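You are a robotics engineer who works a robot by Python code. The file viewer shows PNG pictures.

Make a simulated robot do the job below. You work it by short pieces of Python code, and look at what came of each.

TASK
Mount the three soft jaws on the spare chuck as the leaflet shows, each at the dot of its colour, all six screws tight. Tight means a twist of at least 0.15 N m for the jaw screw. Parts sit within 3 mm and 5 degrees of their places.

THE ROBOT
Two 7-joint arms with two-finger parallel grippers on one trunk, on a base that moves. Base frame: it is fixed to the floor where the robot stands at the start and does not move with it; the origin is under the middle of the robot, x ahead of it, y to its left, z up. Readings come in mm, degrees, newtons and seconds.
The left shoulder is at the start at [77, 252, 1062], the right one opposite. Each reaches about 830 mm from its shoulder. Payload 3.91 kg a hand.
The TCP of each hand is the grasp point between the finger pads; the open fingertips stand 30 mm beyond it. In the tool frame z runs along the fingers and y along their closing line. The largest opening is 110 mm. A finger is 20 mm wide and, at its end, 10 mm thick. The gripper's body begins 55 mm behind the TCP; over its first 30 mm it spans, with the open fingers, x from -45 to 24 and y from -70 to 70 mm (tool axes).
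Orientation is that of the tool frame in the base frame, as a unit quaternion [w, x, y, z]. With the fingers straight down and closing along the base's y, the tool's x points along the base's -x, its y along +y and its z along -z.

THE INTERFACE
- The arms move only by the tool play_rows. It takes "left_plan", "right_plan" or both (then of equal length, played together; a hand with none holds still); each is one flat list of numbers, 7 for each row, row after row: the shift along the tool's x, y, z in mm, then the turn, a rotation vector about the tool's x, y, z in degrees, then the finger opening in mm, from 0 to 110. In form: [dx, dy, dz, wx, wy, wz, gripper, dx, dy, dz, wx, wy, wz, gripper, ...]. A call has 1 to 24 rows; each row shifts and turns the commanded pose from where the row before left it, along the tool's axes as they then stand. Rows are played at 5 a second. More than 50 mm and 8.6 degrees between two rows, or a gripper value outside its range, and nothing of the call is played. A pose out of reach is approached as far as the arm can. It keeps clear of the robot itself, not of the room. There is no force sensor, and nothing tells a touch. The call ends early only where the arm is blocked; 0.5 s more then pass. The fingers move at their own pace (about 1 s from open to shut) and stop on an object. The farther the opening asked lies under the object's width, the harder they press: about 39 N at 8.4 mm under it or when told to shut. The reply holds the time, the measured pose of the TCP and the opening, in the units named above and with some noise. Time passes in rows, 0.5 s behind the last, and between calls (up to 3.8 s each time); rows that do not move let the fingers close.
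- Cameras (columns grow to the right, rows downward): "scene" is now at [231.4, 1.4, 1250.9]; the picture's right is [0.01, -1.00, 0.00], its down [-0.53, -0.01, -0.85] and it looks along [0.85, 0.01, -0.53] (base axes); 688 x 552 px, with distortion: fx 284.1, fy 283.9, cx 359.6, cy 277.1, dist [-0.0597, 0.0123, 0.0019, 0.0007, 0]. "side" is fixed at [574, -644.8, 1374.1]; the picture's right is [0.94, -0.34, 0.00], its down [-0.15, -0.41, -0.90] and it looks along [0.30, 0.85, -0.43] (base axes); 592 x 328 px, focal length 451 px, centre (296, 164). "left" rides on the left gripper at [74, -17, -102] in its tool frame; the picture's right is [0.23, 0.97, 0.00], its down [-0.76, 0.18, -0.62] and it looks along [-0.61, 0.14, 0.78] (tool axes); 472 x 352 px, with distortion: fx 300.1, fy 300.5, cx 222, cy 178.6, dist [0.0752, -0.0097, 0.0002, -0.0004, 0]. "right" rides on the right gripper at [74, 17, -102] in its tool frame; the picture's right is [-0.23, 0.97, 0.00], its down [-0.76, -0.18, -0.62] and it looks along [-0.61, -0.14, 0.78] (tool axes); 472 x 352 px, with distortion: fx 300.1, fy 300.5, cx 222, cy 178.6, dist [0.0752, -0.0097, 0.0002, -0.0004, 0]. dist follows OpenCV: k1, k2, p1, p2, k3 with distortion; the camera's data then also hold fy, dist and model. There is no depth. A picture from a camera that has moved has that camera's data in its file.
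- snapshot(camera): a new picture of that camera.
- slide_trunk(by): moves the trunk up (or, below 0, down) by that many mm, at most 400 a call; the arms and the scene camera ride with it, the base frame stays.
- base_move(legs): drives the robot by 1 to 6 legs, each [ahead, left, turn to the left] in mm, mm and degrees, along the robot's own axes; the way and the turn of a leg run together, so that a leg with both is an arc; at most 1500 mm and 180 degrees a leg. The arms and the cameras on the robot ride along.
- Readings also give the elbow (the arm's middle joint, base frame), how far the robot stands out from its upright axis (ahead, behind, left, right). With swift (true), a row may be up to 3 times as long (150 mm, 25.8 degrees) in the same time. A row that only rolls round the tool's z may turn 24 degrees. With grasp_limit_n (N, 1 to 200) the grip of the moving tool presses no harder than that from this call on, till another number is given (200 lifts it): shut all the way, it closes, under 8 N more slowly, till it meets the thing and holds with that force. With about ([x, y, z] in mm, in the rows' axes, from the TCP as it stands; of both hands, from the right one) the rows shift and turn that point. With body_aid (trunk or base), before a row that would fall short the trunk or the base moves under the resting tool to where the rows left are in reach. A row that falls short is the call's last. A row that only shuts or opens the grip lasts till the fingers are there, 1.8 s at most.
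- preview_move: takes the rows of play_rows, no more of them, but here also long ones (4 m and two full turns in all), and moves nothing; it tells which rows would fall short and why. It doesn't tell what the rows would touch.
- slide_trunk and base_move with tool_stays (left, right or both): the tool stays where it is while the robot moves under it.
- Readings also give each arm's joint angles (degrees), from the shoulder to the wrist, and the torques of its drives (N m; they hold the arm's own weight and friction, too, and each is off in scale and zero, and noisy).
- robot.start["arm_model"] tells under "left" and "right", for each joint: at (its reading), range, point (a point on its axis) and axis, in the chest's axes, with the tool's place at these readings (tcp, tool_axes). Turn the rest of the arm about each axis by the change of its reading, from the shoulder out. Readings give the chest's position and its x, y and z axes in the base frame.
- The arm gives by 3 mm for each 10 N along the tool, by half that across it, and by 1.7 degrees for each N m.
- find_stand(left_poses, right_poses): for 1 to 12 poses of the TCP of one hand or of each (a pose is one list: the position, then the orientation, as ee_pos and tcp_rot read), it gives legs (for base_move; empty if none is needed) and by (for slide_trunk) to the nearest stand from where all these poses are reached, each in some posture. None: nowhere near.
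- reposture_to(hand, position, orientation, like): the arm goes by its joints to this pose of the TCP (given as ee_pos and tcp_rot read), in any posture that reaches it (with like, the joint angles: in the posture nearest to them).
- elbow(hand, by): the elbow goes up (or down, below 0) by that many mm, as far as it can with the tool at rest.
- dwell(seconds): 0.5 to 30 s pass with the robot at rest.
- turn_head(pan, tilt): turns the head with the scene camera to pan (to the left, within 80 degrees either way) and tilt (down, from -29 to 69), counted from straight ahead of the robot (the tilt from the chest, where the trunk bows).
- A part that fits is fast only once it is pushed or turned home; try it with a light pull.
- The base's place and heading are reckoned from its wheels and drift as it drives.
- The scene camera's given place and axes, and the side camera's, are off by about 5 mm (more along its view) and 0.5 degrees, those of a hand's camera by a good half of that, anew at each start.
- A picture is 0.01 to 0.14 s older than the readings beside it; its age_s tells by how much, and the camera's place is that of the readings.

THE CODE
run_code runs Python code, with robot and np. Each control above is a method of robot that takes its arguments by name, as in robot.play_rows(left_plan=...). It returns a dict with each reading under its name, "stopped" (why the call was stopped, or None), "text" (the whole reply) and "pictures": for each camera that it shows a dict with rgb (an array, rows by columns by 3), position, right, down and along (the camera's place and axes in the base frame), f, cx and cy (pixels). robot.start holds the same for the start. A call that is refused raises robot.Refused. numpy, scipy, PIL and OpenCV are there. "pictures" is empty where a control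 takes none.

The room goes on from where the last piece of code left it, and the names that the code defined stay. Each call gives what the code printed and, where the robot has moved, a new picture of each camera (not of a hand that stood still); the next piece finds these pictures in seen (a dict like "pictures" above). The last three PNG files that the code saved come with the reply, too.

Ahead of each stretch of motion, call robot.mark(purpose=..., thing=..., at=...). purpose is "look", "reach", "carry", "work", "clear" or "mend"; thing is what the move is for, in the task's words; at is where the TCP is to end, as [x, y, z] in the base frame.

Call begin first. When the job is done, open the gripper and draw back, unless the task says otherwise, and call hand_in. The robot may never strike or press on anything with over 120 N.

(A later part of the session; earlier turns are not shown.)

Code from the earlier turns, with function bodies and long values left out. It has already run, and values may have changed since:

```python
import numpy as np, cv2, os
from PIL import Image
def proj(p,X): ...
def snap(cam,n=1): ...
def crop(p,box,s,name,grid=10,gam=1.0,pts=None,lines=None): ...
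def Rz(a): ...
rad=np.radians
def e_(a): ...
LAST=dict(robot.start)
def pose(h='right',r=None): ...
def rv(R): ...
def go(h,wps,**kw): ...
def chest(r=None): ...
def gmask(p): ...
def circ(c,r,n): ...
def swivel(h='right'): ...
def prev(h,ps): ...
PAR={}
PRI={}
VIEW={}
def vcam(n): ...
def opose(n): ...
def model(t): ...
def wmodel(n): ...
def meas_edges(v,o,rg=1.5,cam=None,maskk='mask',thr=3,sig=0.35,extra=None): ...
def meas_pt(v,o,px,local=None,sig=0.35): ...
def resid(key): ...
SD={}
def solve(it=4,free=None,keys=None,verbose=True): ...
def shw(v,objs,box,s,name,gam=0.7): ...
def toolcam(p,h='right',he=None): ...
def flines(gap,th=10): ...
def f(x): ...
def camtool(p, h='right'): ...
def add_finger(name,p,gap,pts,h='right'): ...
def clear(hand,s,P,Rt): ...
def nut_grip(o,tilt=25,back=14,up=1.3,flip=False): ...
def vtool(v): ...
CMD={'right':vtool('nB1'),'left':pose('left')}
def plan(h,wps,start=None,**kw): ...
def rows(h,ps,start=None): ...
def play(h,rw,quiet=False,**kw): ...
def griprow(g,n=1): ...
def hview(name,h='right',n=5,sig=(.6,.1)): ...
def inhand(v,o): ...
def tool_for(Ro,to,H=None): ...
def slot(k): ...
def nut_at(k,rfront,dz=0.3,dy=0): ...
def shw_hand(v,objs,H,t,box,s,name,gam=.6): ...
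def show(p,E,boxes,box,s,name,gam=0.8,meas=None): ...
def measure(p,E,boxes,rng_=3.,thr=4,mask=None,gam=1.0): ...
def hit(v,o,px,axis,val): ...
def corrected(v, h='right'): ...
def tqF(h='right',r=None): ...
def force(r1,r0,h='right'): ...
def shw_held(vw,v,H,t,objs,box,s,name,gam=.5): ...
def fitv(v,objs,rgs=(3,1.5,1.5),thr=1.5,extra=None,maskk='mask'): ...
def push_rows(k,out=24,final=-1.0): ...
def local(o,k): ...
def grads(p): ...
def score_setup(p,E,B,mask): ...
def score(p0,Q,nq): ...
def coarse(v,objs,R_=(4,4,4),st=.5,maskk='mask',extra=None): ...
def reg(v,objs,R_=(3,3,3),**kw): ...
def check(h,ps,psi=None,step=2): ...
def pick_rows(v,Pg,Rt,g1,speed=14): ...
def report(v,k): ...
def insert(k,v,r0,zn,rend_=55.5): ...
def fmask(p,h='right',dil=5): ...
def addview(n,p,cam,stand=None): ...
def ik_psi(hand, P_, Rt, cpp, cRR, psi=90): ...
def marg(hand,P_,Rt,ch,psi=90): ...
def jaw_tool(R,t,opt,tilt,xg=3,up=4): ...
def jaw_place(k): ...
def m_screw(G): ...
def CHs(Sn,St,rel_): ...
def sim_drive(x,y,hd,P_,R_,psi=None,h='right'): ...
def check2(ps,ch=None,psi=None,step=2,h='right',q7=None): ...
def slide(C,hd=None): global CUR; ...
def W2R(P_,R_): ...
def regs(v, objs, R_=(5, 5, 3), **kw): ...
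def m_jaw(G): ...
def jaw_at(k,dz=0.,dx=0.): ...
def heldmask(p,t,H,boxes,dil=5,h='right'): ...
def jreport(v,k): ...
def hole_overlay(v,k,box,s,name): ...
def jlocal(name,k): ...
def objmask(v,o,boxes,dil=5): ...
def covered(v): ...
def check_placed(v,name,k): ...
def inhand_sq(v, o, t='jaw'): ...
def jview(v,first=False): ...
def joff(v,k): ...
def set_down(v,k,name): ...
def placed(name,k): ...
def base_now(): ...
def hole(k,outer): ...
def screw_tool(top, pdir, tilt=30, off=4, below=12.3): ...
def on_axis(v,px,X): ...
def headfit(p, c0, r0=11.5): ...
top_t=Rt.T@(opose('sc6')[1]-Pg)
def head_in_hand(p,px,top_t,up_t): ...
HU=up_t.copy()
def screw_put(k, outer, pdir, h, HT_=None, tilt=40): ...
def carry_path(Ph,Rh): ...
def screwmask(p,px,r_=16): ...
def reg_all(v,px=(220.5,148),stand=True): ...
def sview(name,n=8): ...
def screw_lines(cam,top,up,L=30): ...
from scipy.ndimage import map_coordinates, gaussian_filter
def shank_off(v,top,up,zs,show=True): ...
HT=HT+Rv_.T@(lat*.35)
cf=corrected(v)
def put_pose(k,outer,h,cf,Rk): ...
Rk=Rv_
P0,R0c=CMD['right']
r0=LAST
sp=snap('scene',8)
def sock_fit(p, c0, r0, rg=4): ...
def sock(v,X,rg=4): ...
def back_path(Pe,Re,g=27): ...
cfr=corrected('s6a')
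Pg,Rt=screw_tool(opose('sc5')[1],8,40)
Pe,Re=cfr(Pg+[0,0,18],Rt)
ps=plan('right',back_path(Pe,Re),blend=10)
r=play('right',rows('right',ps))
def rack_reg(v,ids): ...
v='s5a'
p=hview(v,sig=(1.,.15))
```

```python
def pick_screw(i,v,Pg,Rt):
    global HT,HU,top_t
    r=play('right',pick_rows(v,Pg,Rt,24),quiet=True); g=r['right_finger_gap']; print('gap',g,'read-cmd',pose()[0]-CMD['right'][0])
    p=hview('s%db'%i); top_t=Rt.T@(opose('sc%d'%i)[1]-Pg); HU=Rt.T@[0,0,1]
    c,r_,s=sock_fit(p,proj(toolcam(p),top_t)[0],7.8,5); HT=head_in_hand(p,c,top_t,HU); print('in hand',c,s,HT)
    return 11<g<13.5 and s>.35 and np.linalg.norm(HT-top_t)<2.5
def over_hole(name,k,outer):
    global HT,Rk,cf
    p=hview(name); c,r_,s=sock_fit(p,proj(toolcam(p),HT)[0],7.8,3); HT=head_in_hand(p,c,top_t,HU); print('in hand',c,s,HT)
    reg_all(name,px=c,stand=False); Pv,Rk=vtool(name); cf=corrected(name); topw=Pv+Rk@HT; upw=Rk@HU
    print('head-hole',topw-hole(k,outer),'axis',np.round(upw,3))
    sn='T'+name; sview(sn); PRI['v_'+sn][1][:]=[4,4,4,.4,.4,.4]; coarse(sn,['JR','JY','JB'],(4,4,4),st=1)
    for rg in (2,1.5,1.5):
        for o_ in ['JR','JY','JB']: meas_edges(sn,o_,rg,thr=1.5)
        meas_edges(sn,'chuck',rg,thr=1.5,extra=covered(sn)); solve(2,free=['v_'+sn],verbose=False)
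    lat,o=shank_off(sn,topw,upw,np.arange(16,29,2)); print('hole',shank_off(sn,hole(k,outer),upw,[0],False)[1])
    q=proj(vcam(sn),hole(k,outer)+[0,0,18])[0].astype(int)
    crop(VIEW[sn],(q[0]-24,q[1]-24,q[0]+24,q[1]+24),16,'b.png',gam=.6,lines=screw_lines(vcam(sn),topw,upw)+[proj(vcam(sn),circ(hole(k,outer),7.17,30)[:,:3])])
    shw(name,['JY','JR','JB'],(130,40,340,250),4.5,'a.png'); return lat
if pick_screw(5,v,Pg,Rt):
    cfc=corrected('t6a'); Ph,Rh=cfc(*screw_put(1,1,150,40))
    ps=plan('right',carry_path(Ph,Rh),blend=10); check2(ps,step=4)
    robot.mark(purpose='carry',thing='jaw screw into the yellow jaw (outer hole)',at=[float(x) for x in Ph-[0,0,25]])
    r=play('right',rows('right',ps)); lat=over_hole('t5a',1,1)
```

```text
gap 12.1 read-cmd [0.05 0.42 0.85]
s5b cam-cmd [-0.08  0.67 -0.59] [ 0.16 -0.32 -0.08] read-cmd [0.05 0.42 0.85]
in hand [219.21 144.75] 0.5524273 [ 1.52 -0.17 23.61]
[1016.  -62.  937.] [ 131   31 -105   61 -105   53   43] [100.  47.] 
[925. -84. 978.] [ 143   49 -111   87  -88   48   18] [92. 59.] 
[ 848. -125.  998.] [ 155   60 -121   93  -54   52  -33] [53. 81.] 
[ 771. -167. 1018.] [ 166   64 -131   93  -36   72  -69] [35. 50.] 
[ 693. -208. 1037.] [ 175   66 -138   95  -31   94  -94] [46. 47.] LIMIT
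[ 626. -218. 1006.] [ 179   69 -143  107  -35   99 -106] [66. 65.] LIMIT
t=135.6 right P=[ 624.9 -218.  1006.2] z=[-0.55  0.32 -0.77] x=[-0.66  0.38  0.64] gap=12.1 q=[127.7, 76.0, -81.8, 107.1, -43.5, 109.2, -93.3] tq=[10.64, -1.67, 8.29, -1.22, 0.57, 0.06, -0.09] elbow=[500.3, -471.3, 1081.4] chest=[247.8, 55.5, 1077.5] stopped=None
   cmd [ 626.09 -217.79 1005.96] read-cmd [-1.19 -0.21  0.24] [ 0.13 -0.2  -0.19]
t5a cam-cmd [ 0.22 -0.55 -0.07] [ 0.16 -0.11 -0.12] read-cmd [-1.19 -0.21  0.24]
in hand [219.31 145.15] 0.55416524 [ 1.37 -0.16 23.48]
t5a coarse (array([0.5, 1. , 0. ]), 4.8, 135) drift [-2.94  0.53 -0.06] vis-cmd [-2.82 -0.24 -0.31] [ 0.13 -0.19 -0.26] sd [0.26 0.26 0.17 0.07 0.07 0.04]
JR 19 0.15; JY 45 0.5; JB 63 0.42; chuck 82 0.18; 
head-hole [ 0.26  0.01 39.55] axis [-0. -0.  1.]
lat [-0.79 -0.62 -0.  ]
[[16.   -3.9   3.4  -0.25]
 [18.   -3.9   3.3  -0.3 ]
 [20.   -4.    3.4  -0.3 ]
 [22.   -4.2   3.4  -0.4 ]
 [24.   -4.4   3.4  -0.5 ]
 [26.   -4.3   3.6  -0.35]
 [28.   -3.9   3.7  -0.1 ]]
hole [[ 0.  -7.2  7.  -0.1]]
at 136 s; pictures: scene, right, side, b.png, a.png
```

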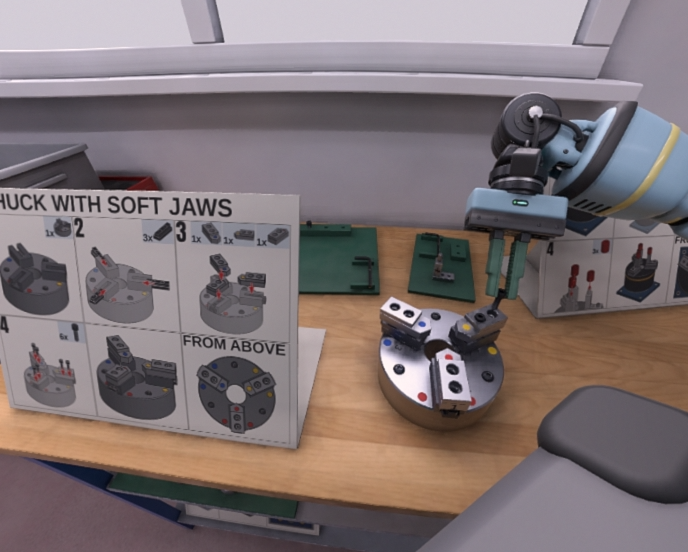

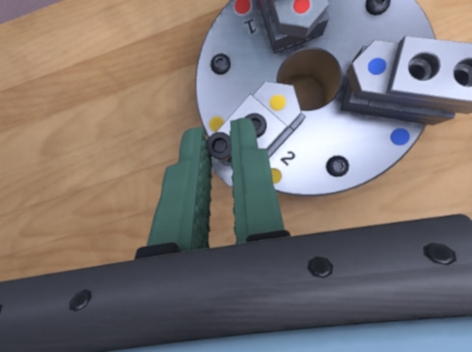

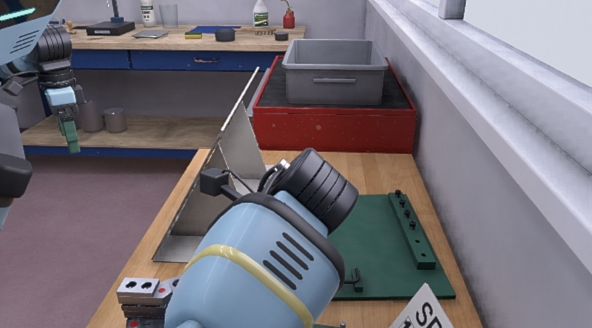

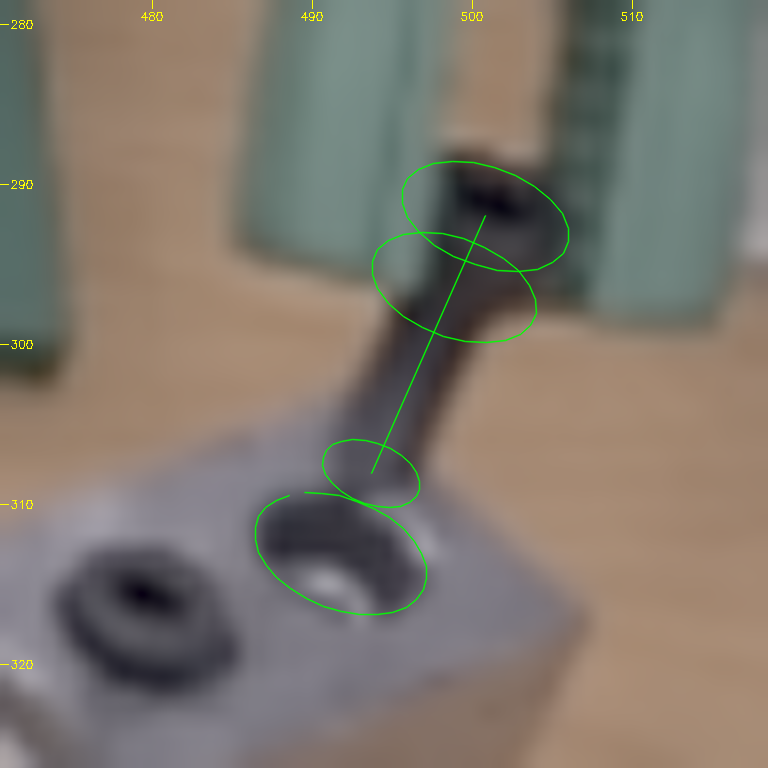

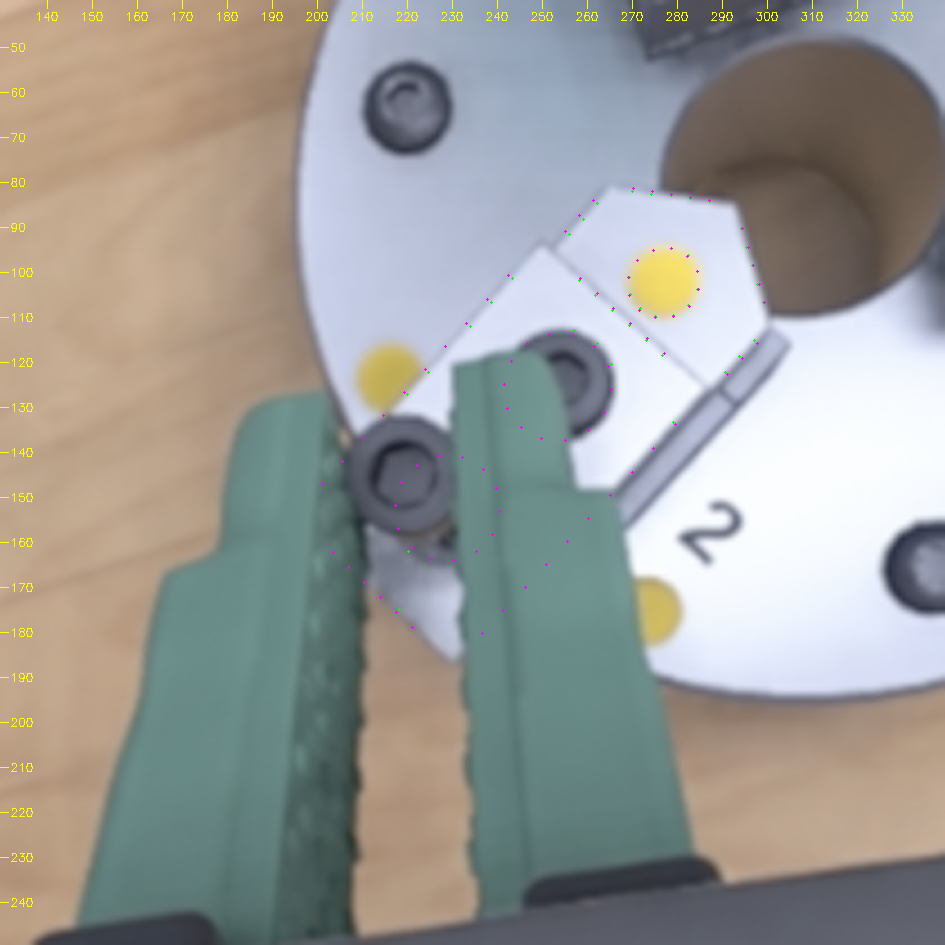

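```python
def insert_screw(name,k,outer,bias=(0,0,0),what=''):
    P1,R1=put_pose(k,outer,33,cf,Rk); P2,_=put_pose(k,outer,16.5,cf,Rk); b=np.array(bias,float); r0=LAST
    r=go('right',[(P1+b,R1,None,9),(P2+b,R1,None,6)],blend=2,quiet=True); F=force(r,r0)
    p=hview(name+'b'); c,r_,s=sock_fit(p,proj(toolcam(p),HT)[0],7.8,3); H2=head_in_hand(p,c,top_t,HU)
    reg_all(name+'b',px=c,stand=False); Pv,Rv_=vtool(name+'b'); d=Pv+Rv_@HT-hole(k,outer); print('F',F,'head-hole',d,'slip',H2-HT)
    if abs(F[2])<4 and d[2]<17.4 and np.linalg.norm(H2-HT)<.7:
        robot.mark(purpose='clear',thing=what,at=[float(x) for x in CMD['right'][0]])
        r=play('right',griprow(24),quiet=True); p=hview(name+'c'); reg_all(name+'c',px=(224,151),stand=False); print('released')
    crop(p,(170,100,290,200),8,'a.png',gam=.6)
    sp=snap('scene',8); q=proj(vcam('T'+name+'a'),hole(k,outer))[0].astype(int); crop(sp,(q[0]-30,q[1]-28,q[0]+30,q[1]+20),15,'b.png',gam=.6)
insert_screw('t5',1,1,(-.35,-.25,0),'jaw screw in the yellow jaw (outer hole)')
```

```text
t5b cam-cmd [-0.23  0.33 -0.9 ] [ 0.17 -0.04 -0.11] read-cmd [-0.68 -1.35  0.19]
t5b coarse (array([ 0. ,  1.5, -1.5]), 4.73, 102) drift [-2.94  0.53 -0.06] vis-cmd [-2.81 -0.6   0.49] [ 0.02 -0.32 -0.33] sd [0.24 0.25 0.16 0.08 0.07 0.04]
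JR 0 ; JY 48 0.54; JB 49 0.44; chuck 71 0.24; 
F [-3.02 -2.49  0.62] head-hole [-0.29 -0.63 17.26] slip [0. 0. 0.]
t5c cam-cmd [-0.11  0.81 -1.  ] [ 0.17 -0.05 -0.11] read-cmd [ 0.52  0.15 -0.11]
t5c coarse (array([-0.5,  1.5, -1.5]), 4.71, 105) drift [-2.94  0.53 -0.06] vis-cmd [-2.42 -0.5   0.46] [ 0.2  -0.15 -0.28] sd [0.26 0.27 0.17 0.08 0.08 0.04]
JR 0 ; JY 54 0.58; JB 50 0.34; chuck 66 0.26; 
released
at 137 s; pictures: scene, right, side, a.png, b.png
```

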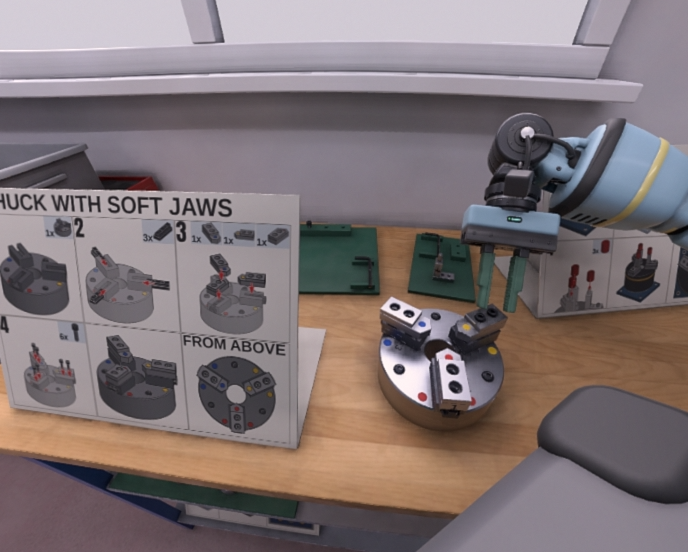

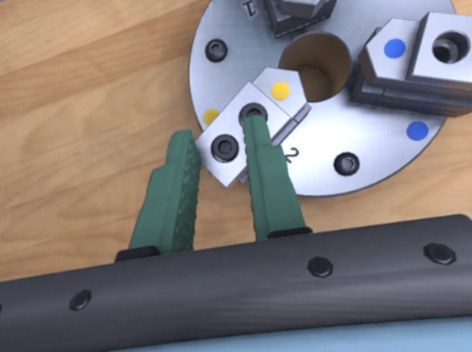

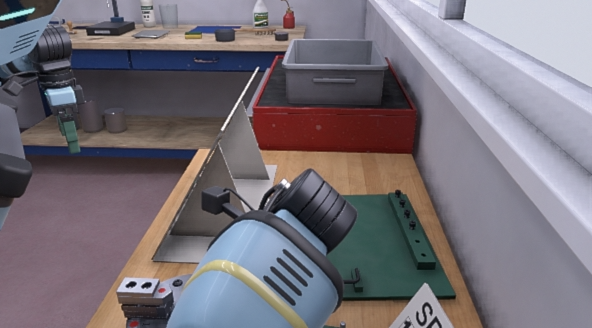

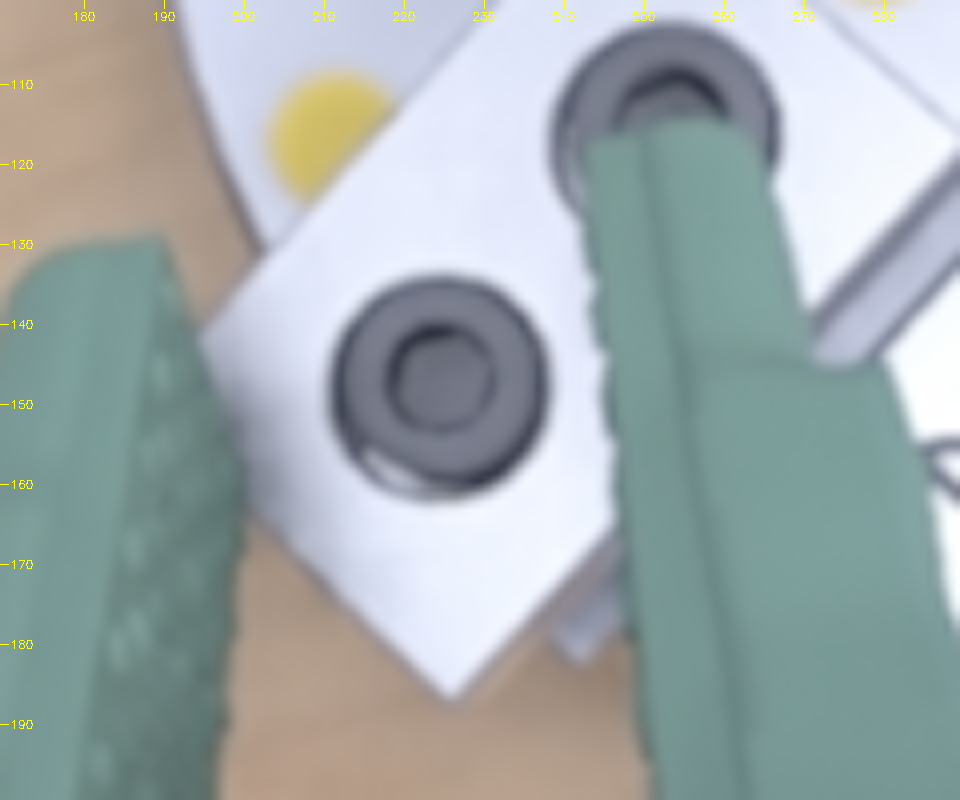

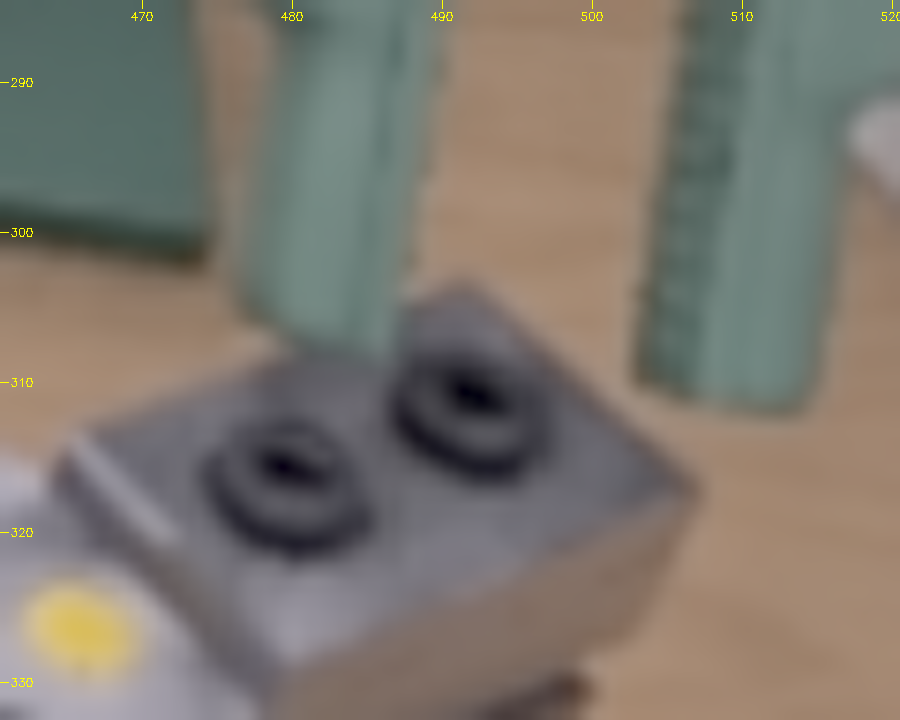

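```python
print(swivel())
cfr=corrected('s5a')
for pd in (15,20):
    Pg,Rt=screw_tool(opose('sc4')[1],pd,40); Pe,Re=cfr(Pg+[0,0,18],Rt)
    ps=plan('right',back_path(Pe,Re),blend=10); print(pd,len(ps)); check2(ps,step=3,psi=85)
    check2([(*cfr(Pg,Rt),0)],psi=80)
prev('right',ps)
for pd in (150,160,170):
    Ph,Rh=corrected('t5a')(*screw_put(0,1,pd,15)); check2([(Ph,Rh,0)],psi=90)
    s=ik_psi('right',Ph,Rh,*chest(),90); print(np.linalg.norm(s['W']-s['S']))
```

```text
95.0
15 20
[ 644. -215. 1007.] [ 162   73 -124  104  -39  101  -99] [52. 55.] 
[ 717. -187. 1022.] [ 156   68 -117   94  -38   90  -84] [33. 49.] 
[ 779. -147. 1009.] [ 149   65 -111   92  -44   74  -64] [36. 67.] 
[ 840. -107.  997.] [ 142   60 -105   91  -57   59  -38] [52. 78.] 
[902. -66. 985.] [ 136   51 -100   87  -79   52   -4] [84. 76.] 
[967. -28. 969.] [ 131   38  -97   74 -100   54   27] [91. 52.] 
[1030.  -24.  925.] [ 125   25  -96   51 -105   52   31] [103.  47.] 
[1030.  -24.  907.] [ 125   25 -101   51 -102   49   32] [115.  47.] 
20 19
[ 627. -218.  993.] [ 162   74 -124  108  -40  101 -102] [56. 61.] 
[ 699. -199. 1025.] [ 158   69 -119   95  -37   95  -89] [36. 48.] 
[ 765. -156. 1012.] [ 150   66 -112   91  -41   79  -71] [33. 62.] 
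[ 831. -114.  999.] [ 143   60 -106   89  -52   63  -46] [46. 71.] 
[897. -71. 986.] [ 136   52 -100   85  -72   53  -14] [77. 76.] 
[966. -30. 970.] [131  38 -97  73 -95  53  18] [90. 51.] 
[1030.  -25.  925.] [ 125   26  -96   50 -100   51   23] [97. 44.] 
[1030.  -25.  907.] [ 125   25 -101   50  -97   47   24] [110.  44.] 
19 rows: every row is in reach
[ 546. -110.  981.] [137  70 -95 128 -41  87 -79] [127.  99.] 
336.61050927569704
[ 547. -108.  981.] [134  66 -93 125 -41  92 -85] [123.  85.] 
348.1851281688788
[ 548. -105.  981.] [133  61 -91 123 -41  96 -91] [99. 73.] 
357.3950304680587
at 137 s; pictures: scene, side
```

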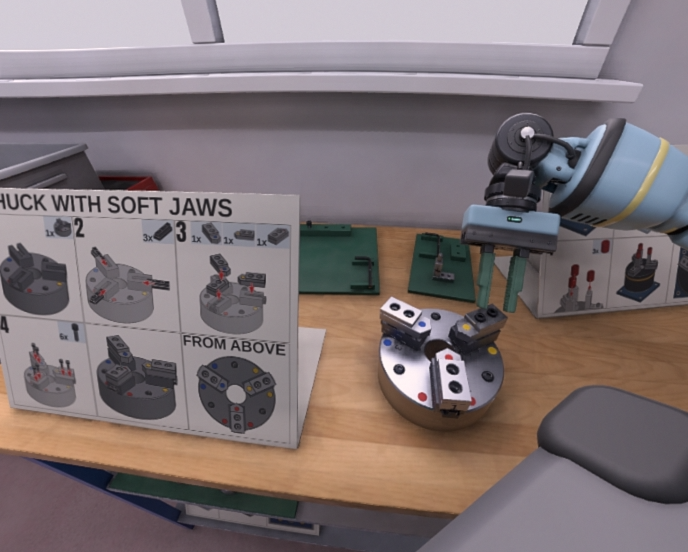

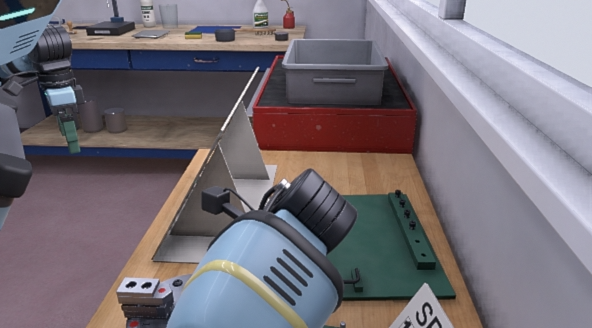

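```python
def simview(P_,R_,ref='t5a',h='right'):
    tc=toolcam(VIEW[ref],h); q=dict(VIEW[ref]); q['position']=P_+R_@tc['position']
    for k in('right','down','along'): q[k]=R_@tc[k]
    return q
tiles=[]
for k,o,pd in [(0,1,120),(0,1,140),(0,1,160),(0,0,130),(0,0,160),(2,0,150)]:
    q=simview(*screw_put(k,o,pd,40)); im=np.full((352,472,3),230,np.uint8); im[VIEW['t5a']['mask']]=90
    for o_,col in (('chuck',(0,0,0)),('JR',(255,0,0)),('JY',(160,130,0)),('JB',(0,0,255))):
        E,B=wmodel(o_); px=proj(q,E[:,:3])
        for a in px:
            if 0<=a[0]<471 and 0<=a[1]<351 and not VIEW['t5a']['mask'][int(a[1]),int(a[0])]: cv2.circle(im,(int(a[0]),int(a[1])),1,col,-1)
    cv2.putText(im,f'{k} {o} {pd}',(5,340),0,.7,(255,255,255),2); tiles.append(im)
Image.fromarray(np.vstack([np.hstack(tiles[:3]),np.hstack(tiles[3:])])).save('a.png')
for pd in (120,130,140):
    Ph,Rh=corrected('t5a')(*screw_put(0,1,pd,15)); check2([(Ph,Rh,0)],psi=90)
    s=ik_psi('right',Ph,Rh,*chest(),90); print(np.linalg.norm(s['W']-s['S']))
```

```text
[ 540. -116.  981.] [ 168   83 -125  138  -45   71  -59] [150. 145.] 
289.0339996127798
[ 542. -114.  981.] [ 150   79 -108  134  -43   76  -66] [138. 130.] 
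306.87092672050795
[ 544. -112.  981.] [ 142   75 -100  131  -42   81  -73] [130. 114.] 
322.78985421483105
at 137 s; pictures: a.png
```

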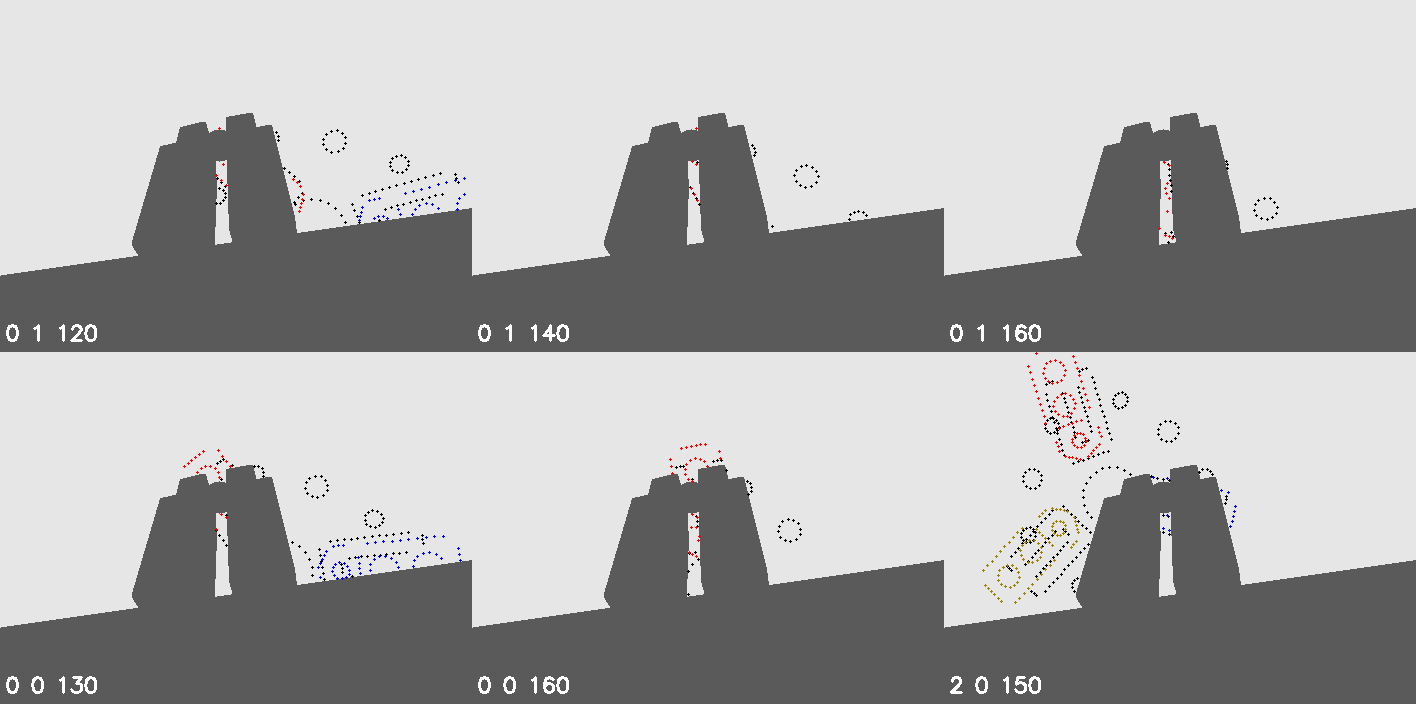

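```python
Pg,Rt=screw_tool(opose('sc4')[1],15,40); Pe,Re=cfr(Pg+[0,0,18],Rt)
ps=plan('right',back_path(Pe,Re),blend=10)
robot.mark(purpose='reach',thing='jaw screw for the red jaw (outer hole)',at=[float(x) for x in cfr(Pg,Rt)[0]])
r=play('right',rows('right',ps))
v='s4a'; p=hview(v,sig=(1.,.15)); rack_reg(v,[4,3,2])
print(corrected(v)(Pg,Rt)[0]-CMD['right'][0])
```

```text
t=141.8 right P=[1028.5  -23.9  924.9] z=[ 0.62  0.17 -0.77] x=[0.74 0.2  0.64] gap=27.1 q=[128.5, 24.1, -103.7, 50.4, -97.8, 49.3, 31.2] tq=[23.24, -0.68, 6.55, -1.95, -0.36, -0.7, -0.05] elbow=[652.4, -224.0, 1091.0] chest=[248.4, 55.1, 1074.1] stopped=None
   cmd [1029.64  -23.57  925.45] read-cmd [-1.14 -0.33 -0.55] [0.19 0.13 0.08]
s4a cam-cmd [-0.04 -0.33 -0.22] [0.18 0.02 0.04] read-cmd [-1.14 -0.33 -0.55]
4 [224.28 147.71] 7.0 0.56 | 3 [154.8  119.15] 5.9 0.71 | 2 [88.21 91.36] 5.7 0.8 | 
vis-cmd [-3.29 -0.39 -0.58] [ 0.17  0.02 -0.11]
[  1.03   0.23 -17.29]
at 142 s; pictures: scene, right, side, a.png
```

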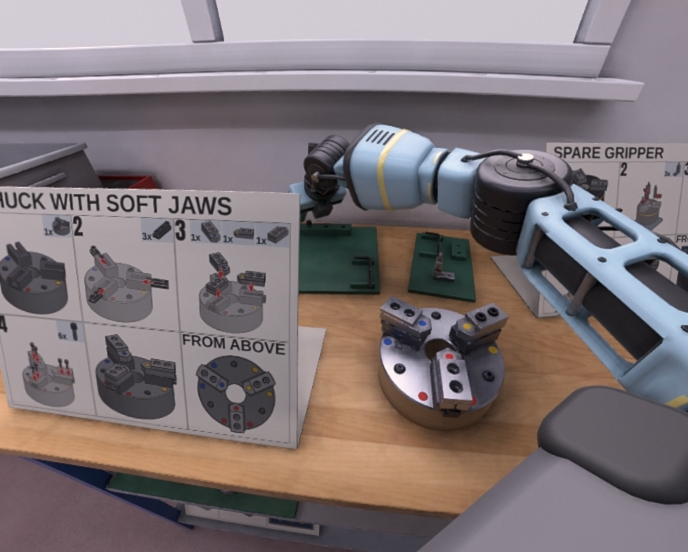

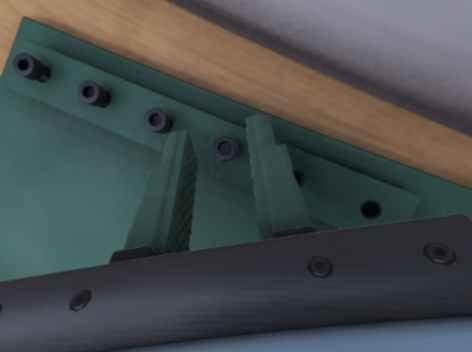

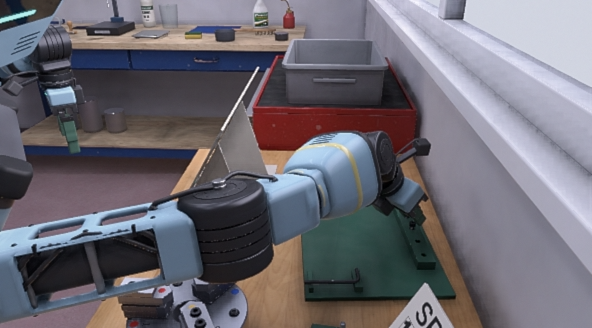

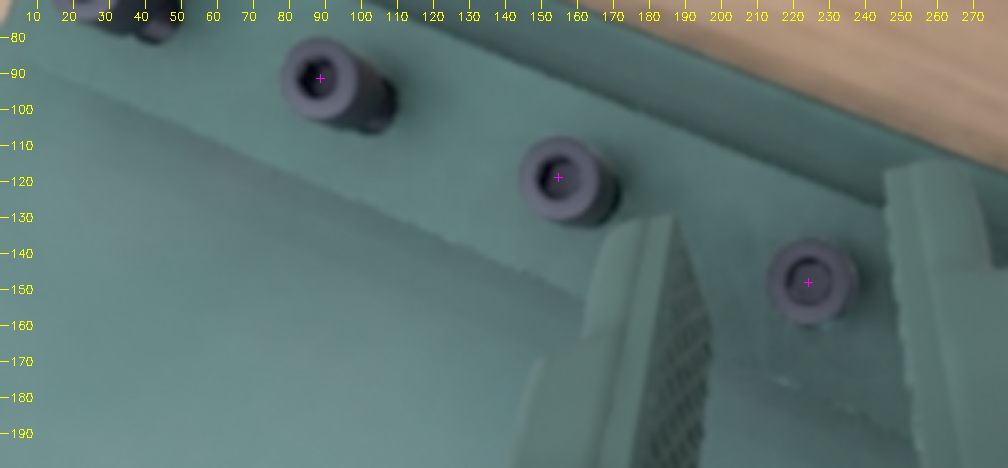

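```python
ok=pick_screw(4,v,Pg,Rt); print(ok)
cfc=corrected('t5a'); PD=140
Ph,Rh=screw_put(0,1,PD,46); Ph,Rh=cfc(Ph-38*e_(150),Rh)
def carry_path2(Ph,Rh,dy=-25):
    P0,R0c=CMD['right']
    return [(P0+[0,0,35],R0c,None,20),(P0+[-60,-15,62],Rz(rad(12))@R0c,None),(Ph+[90,dy,22],Rz(rad(-22))@Rh,None),(Ph,Rh,None,30)]
ps=plan('right',carry_path2(Ph,Rh,0),blend=10); print(len(ps)); check2(ps,step=1,psi=88)
```

```text
gap 12.1 read-cmd [ 0.63 -0.56  0.24]
s4b cam-cmd [0.02 0.92 1.36] [-0.02 -0.43  0.44] read-cmd [ 0.63 -0.56  0.24]
in hand [220.01 147.55] 0.55407965 [ 0.45 -0.02 22.71]
True
20
[1031.  -23.  919.] [ 123   25  -92   51 -107   53   30] [107.  46.] 
[1030.  -23.  938.] [ 125   25  -92   51 -106   55   30] [95. 47.] 
[1012.  -28.  951.] [ 127   30  -92   59 -105   56   29] [95. 42.] 
[977. -37. 967.] [ 129   37  -93   72 -102   56   26] [86. 45.] 
[949. -45. 975.] [130  43 -93  79 -97  55  19] [82. 56.] 
[923. -53. 980.] [132  47 -94  84 -91  54  11] [86. 69.] 
[896. -61. 986.] [134  52 -95  89 -84  54   1] [86. 83.] 
[870. -69. 991.] [136  55 -96  92 -77  55  -9] [79. 99.] 
[844. -77. 997.] [138  58 -98  95 -70  56 -18] [ 76. 107.] 
[ 818.  -85. 1002.] [ 140   61 -100   98  -63   59  -28] [ 71. 110.] 
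[ 791.  -93. 1008.] [ 143   63 -101  100  -57   62  -36] [ 69. 114.] 
[ 765. -101. 1013.] [ 146   65 -104  102  -52   66  -44] [ 71. 112.] 
[ 739. -109. 1019.] [ 149   67 -106  103  -48   70  -52] [ 74. 108.] 
[ 713. -117. 1024.] [ 152   68 -108  105  -44   74  -58] [ 79. 106.] 
[ 687. -125. 1030.] [ 155   69 -110  107  -41   78  -64] [ 85. 108.] 
[ 659. -131. 1033.] [ 158   71 -112  110  -38   82  -69] [ 93. 114.] 
[ 631. -131. 1026.] [ 158   72 -113  114  -37   84  -73] [103. 123.] 
[ 604. -131. 1019.] [ 158   72 -113  118  -37   85  -76] [112. 126.] 
[ 584. -131. 1014.] [ 157   73 -112  121  -36   86  -78] [120. 123.] 
[ 576. -131. 1012.] [ 157   73 -112  123  -36   87  -78] [122. 122.]
at 143 s; pictures: scene, right, side
```

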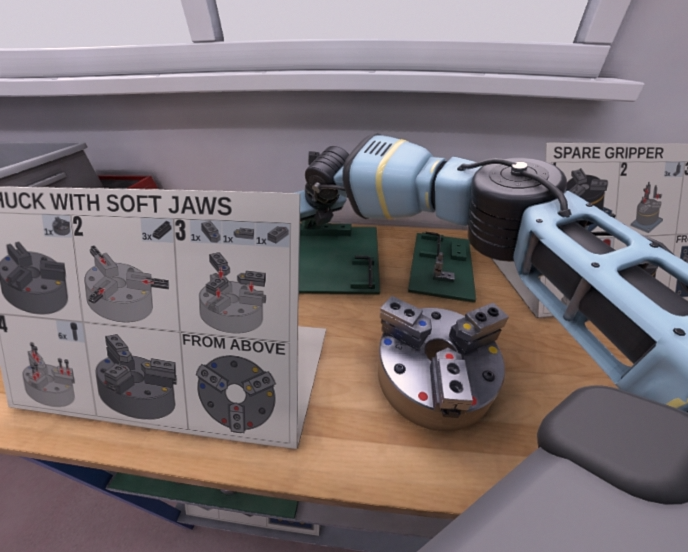

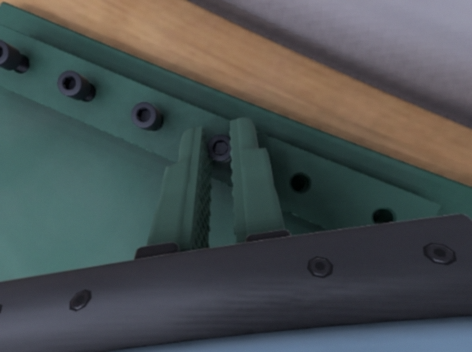

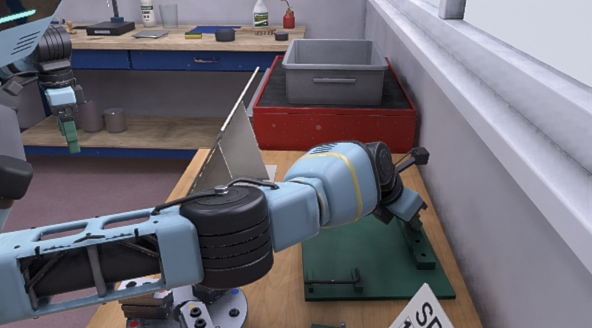

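```python
robot.mark(purpose='carry',thing='jaw screw into the red jaw (outer hole)',at=[float(x) for x in cfc(*screw_put(0,1,PD,16.5))[0]])
r=play('right',rows('right',ps))
def before_hole(name,k,outer):
    global HT,Rk,cf
    p=hview(name); c,r_,s=sock_fit(p,proj(toolcam(p),HT)[0],7.8,3); HT=head_in_hand(p,c,top_t,HU); print('in hand',c,s,HT)
    reg_all(name,px=c,stand=False); Pv,Rk=vtool(name); cf=corrected(name); print('head-hole',Pv+Rk@HT-hole(k,outer),'axis',np.round(Rk@HU,3))
    shw(name,['JY','JR','JB'],(100,0,472,260),2.8,'a.png')
before_hole('t4p',0,1)
```

```text
t=147.8 right P=[ 575.3 -131.4 1011.8] z=[-0.5   0.41 -0.77] x=[-0.59  0.49  0.64] gap=12.1 q=[132.0, 73.8, -83.3, 122.3, -40.0, 91.4, -72.5] tq=[10.31, -1.51, 7.6, -1.82, 0.68, -0.24, 0.02] elbow=[509.3, -462.8, 1087.3] chest=[248.5, 55.2, 1073.6] stopped=None
   cmd [ 575.96 -130.82 1012.37] read-cmd [-0.66 -0.58 -0.57] [ 0.13 -0.16  0.07]
t4p cam-cmd [ 0.12 -0.08 -0.51] [ 0.14 -0.13 -0.03] read-cmd [-0.66 -0.58 -0.57]
in hand [220.21 147.85] 0.5708954 [ 0.33  0.05 22.61]
t4p coarse (array([0.5, 1.5, 0. ]), 4.63, 97) drift [-2.94  0.53 -0.06] vis-cmd [-2.28 -0.54  0.2 ] [-0.11 -0.25 -0.13] sd [0.33 0.38 0.16 0.1  0.09 0.04]
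JR 35 0.55; JY 3 0.1; JB 53 0.3; chuck 51 0.15; 
head-hole [ 33.61 -19.45  46.46] axis [-0.  0.  1.]
at 148 s; pictures: scene, right, side, a.png
```

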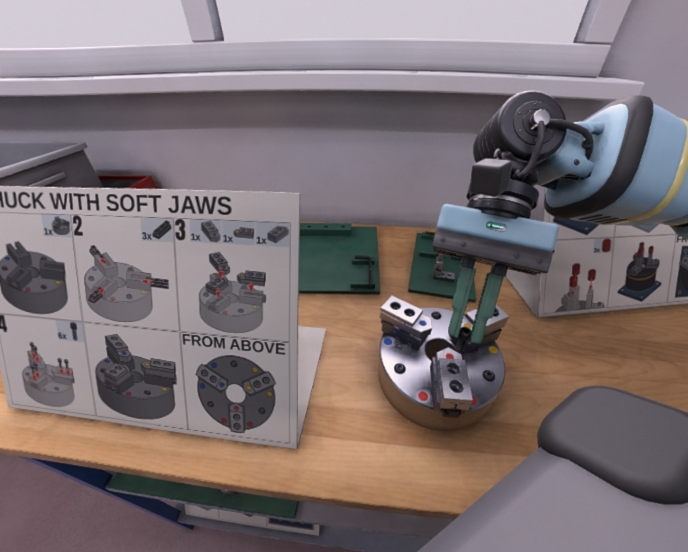

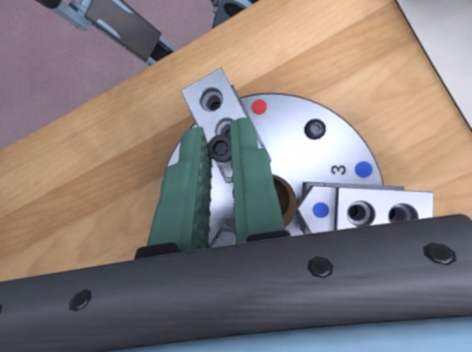

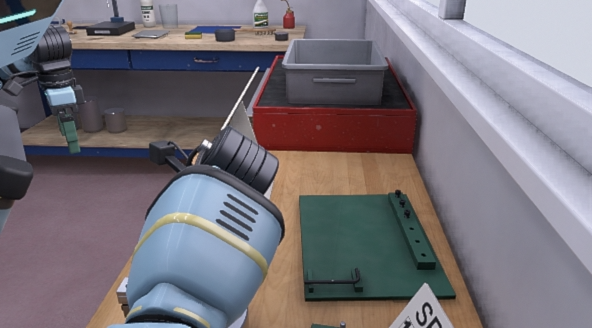

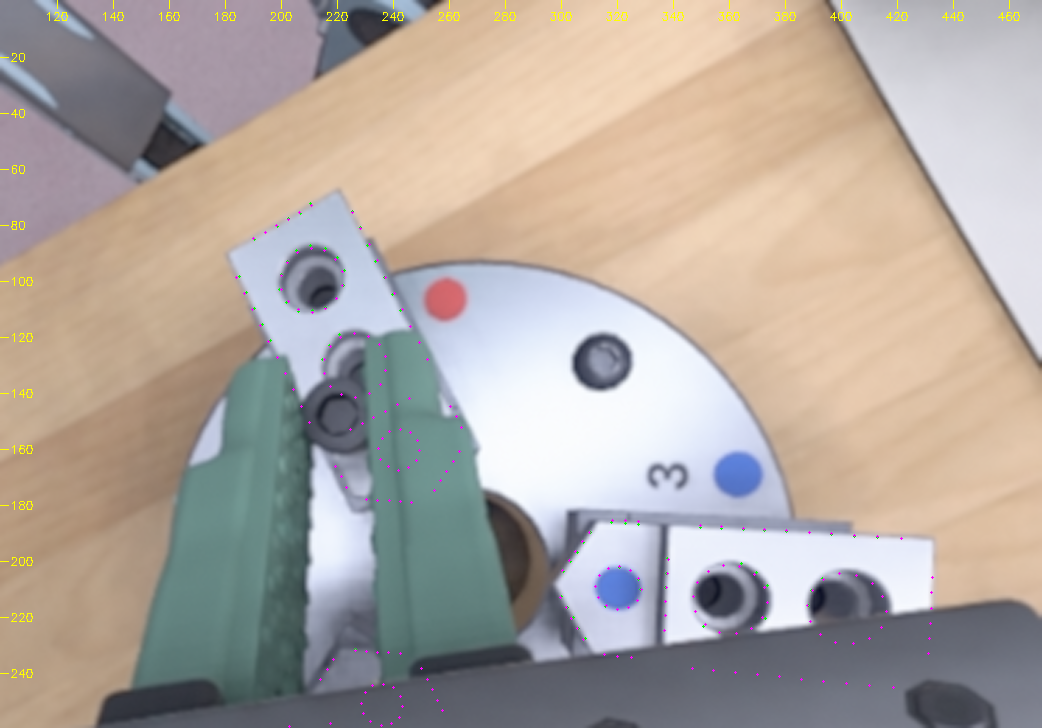

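```python
def local_fit(v,o,k,outer):
    old=PAR['o_'+o].copy(); h0=hole(k,outer)
    for rg in (1.5,1.5): meas_edges(v,o,rg,thr=1.5); solve(2,free=['o_'+o],keys=[(v,o)],verbose=False)
    d=hole(k,outer)-h0; PAR['o_'+o][:]=old; return d
dl=local_fit('t4p','JR',0,1); print('local',dl); dl[2]=0
def scene_check(name,k,outer,topw,upw,zs=np.arange(16,29,2)):
    sn='T'+name; sview(sn); PRI['v_'+sn][1][:]=[4,4,4,.4,.4,.4]; coarse(sn,['JR','JY','JB'],(4,4,4),st=1)
    for rg in (2,1.5,1.5):
        for o_ in ['JR','JY','JB']: meas_edges(sn,o_,rg,thr=1.5)
        meas_edges(sn,'chuck',rg,thr=1.5,extra=covered(sn)); solve(2,free=['v_'+sn],verbose=False)
    lat,o=shank_off(sn,topw,upw,zs); print('hole',shank_off(sn,hole(k,outer),upw,[0],False)[1])
    q=proj(vcam(sn),hole(k,outer)+[0,0,18])[0].astype(int)
    crop(VIEW[sn],(q[0]-24,q[1]-26,q[0]+24,q[1]+26),16,'b.png',gam=.6,lines=screw_lines(vcam(sn),topw,upw)+[proj(vcam(sn),circ(hole(k,outer),7.17,30)[:,:3])]); return lat
P1,R1=put_pose(0,1,43,cf,Rk); P2,_=put_pose(0,1,38,cf,Rk)
r=go('right',[(P1+dl*.7,R1,None,20),(P2+dl*.7,R1,None,10)],blend=4)
lat=scene_check('t4a',0,1,hole(0,1)+dl*.7+[0,0,38],Rk@HU)
p=hview('t4a'); crop(p,(150,90,330,240),5,'a.png',gam=.7)
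```

```text
local [-0.05  0.02  0.03]
t=149.1 right P=[ 541.7 -113.  1003.8] z=[-0.49  0.41 -0.77] x=[-0.59  0.49  0.64] gap=12.1 q=[131.0, 74.2, -82.6, 130.0, -40.4, 85.8, -67.8] tq=[10.48, -1.74, 7.41, -2.04, 0.61, -0.22, 0.0] elbow=[504.6, -464.2, 1084.6] chest=[248.5, 55.1, 1073.6] stopped=None
   cmd [ 542.31 -111.36 1003.9 ] read-cmd [-0.61 -1.64 -0.1 ] [ 0.07 -0.1  -0.17]
lat [-0.77 -0.63  0.  ]
[[16.   -3.3   8.2   2.45]
 [18.   -2.5   8.7   3.1 ]
 [20.   -2.5   9.    3.25]
 [22.   -2.5   4.9   1.2 ]
 [24.   -2.6   4.9   1.15]
 [26.   -2.7   4.9   1.1 ]
 [28.   -4.6   5.    0.2 ]]
hole [[ 0.  -7.5  0.7 -3.4]]
t4a cam-cmd [ 0.39 -1.73 -0.08] [ 0.1   0.04 -0.04] read-cmd [-0.61 -1.64 -0.1 ]
at 149 s; pictures: scene, right, side, b.png, a.png
```

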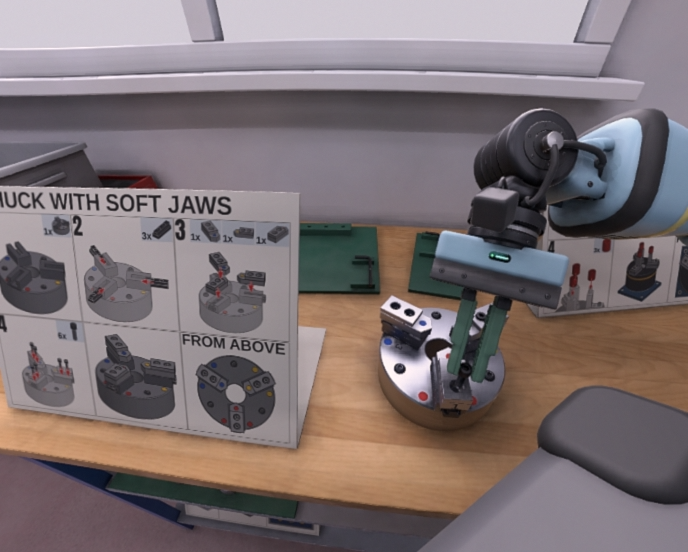

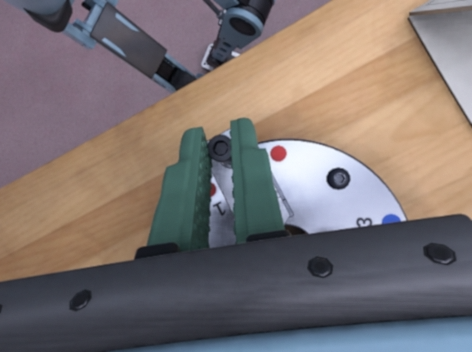

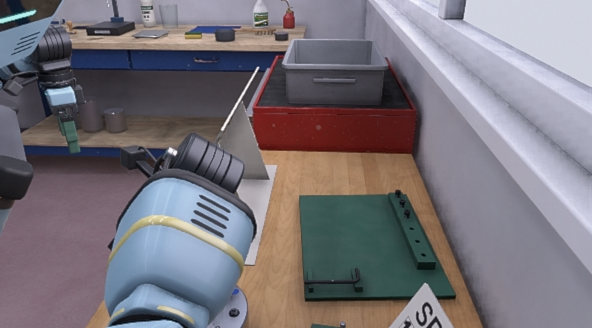

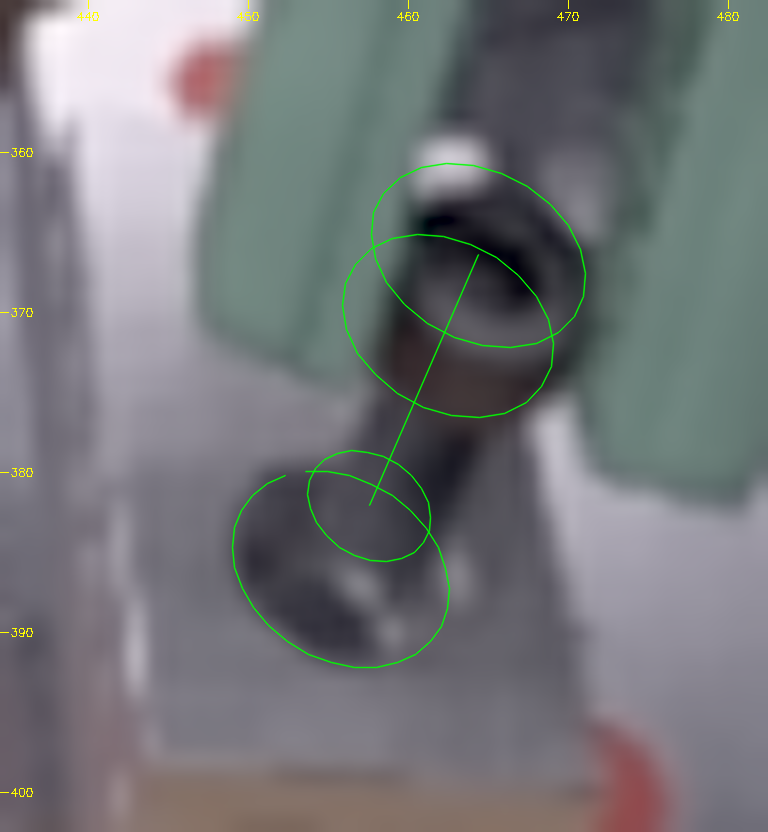

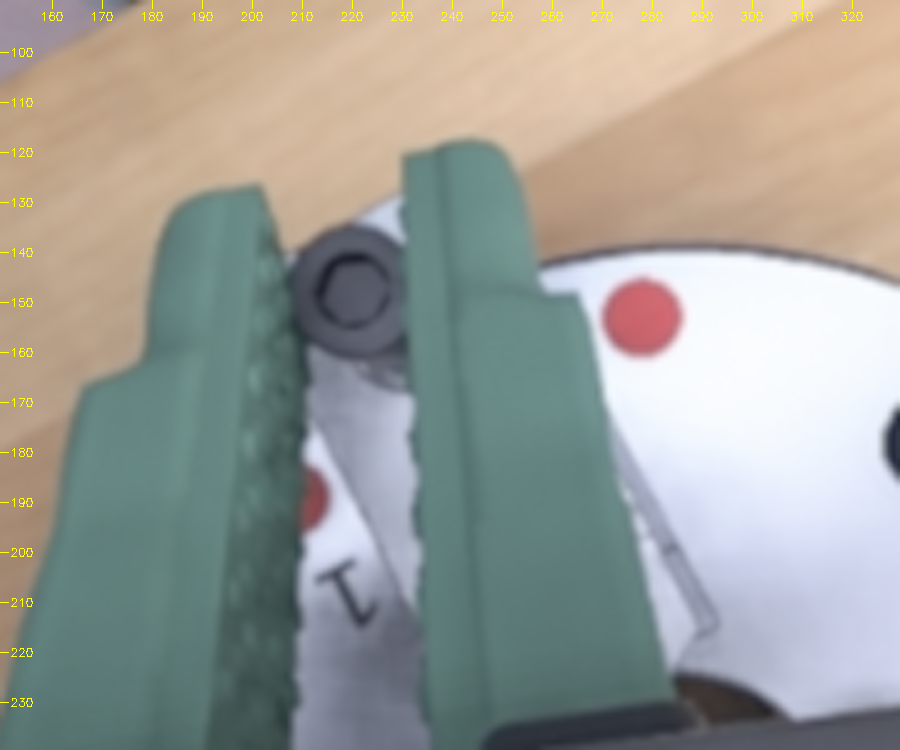

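```python
v='t4a'; p=VIEW[v]
def tightmask(p,px):
    im=p['f32']; gr=(im[...,1]-(im[...,0]+im[...,2])/2)>.08*im[...,1]
    return (cv2.dilate((gr&p['body']).astype(np.uint8),np.ones((5,5)))>0)|gmask(p)[0]|screwmask(p,px,16)
p['mask']=tightmask(p,(220,148))
PAR['v_'+v][:]=PRI['v_'+v][0]; old=PRI['v_'+v][1].copy(); PRI['v_'+v][1][:3]=2; PRI['v_'+v][1][3:]=.12
for rg in (3,2,1.5):
    meas_edges(v,'JR',rg,thr=1.5); meas_edges(v,'chuck',rg,thr=1.5,extra=covered(v)); solve(2,free=['v_'+v],keys=[(v,'JR'),(v,'chuck')],verbose=False)
Pv,Rv_=vtool(v); print('head-hole',Pv+Rv_@HT-hole(0,1),SD['v_'+v],[len(resid((v,o))) for o in('JR','chuck')])
shw(v,['JR','chuck'],(170,100,370,240),5,'a.png')
```

```text
head-hole [-0.47 -0.63 36.91] [0.37 0.42 0.36 0.11 0.11 0.07] [12, 38]
at 149 s; pictures: a.png
```

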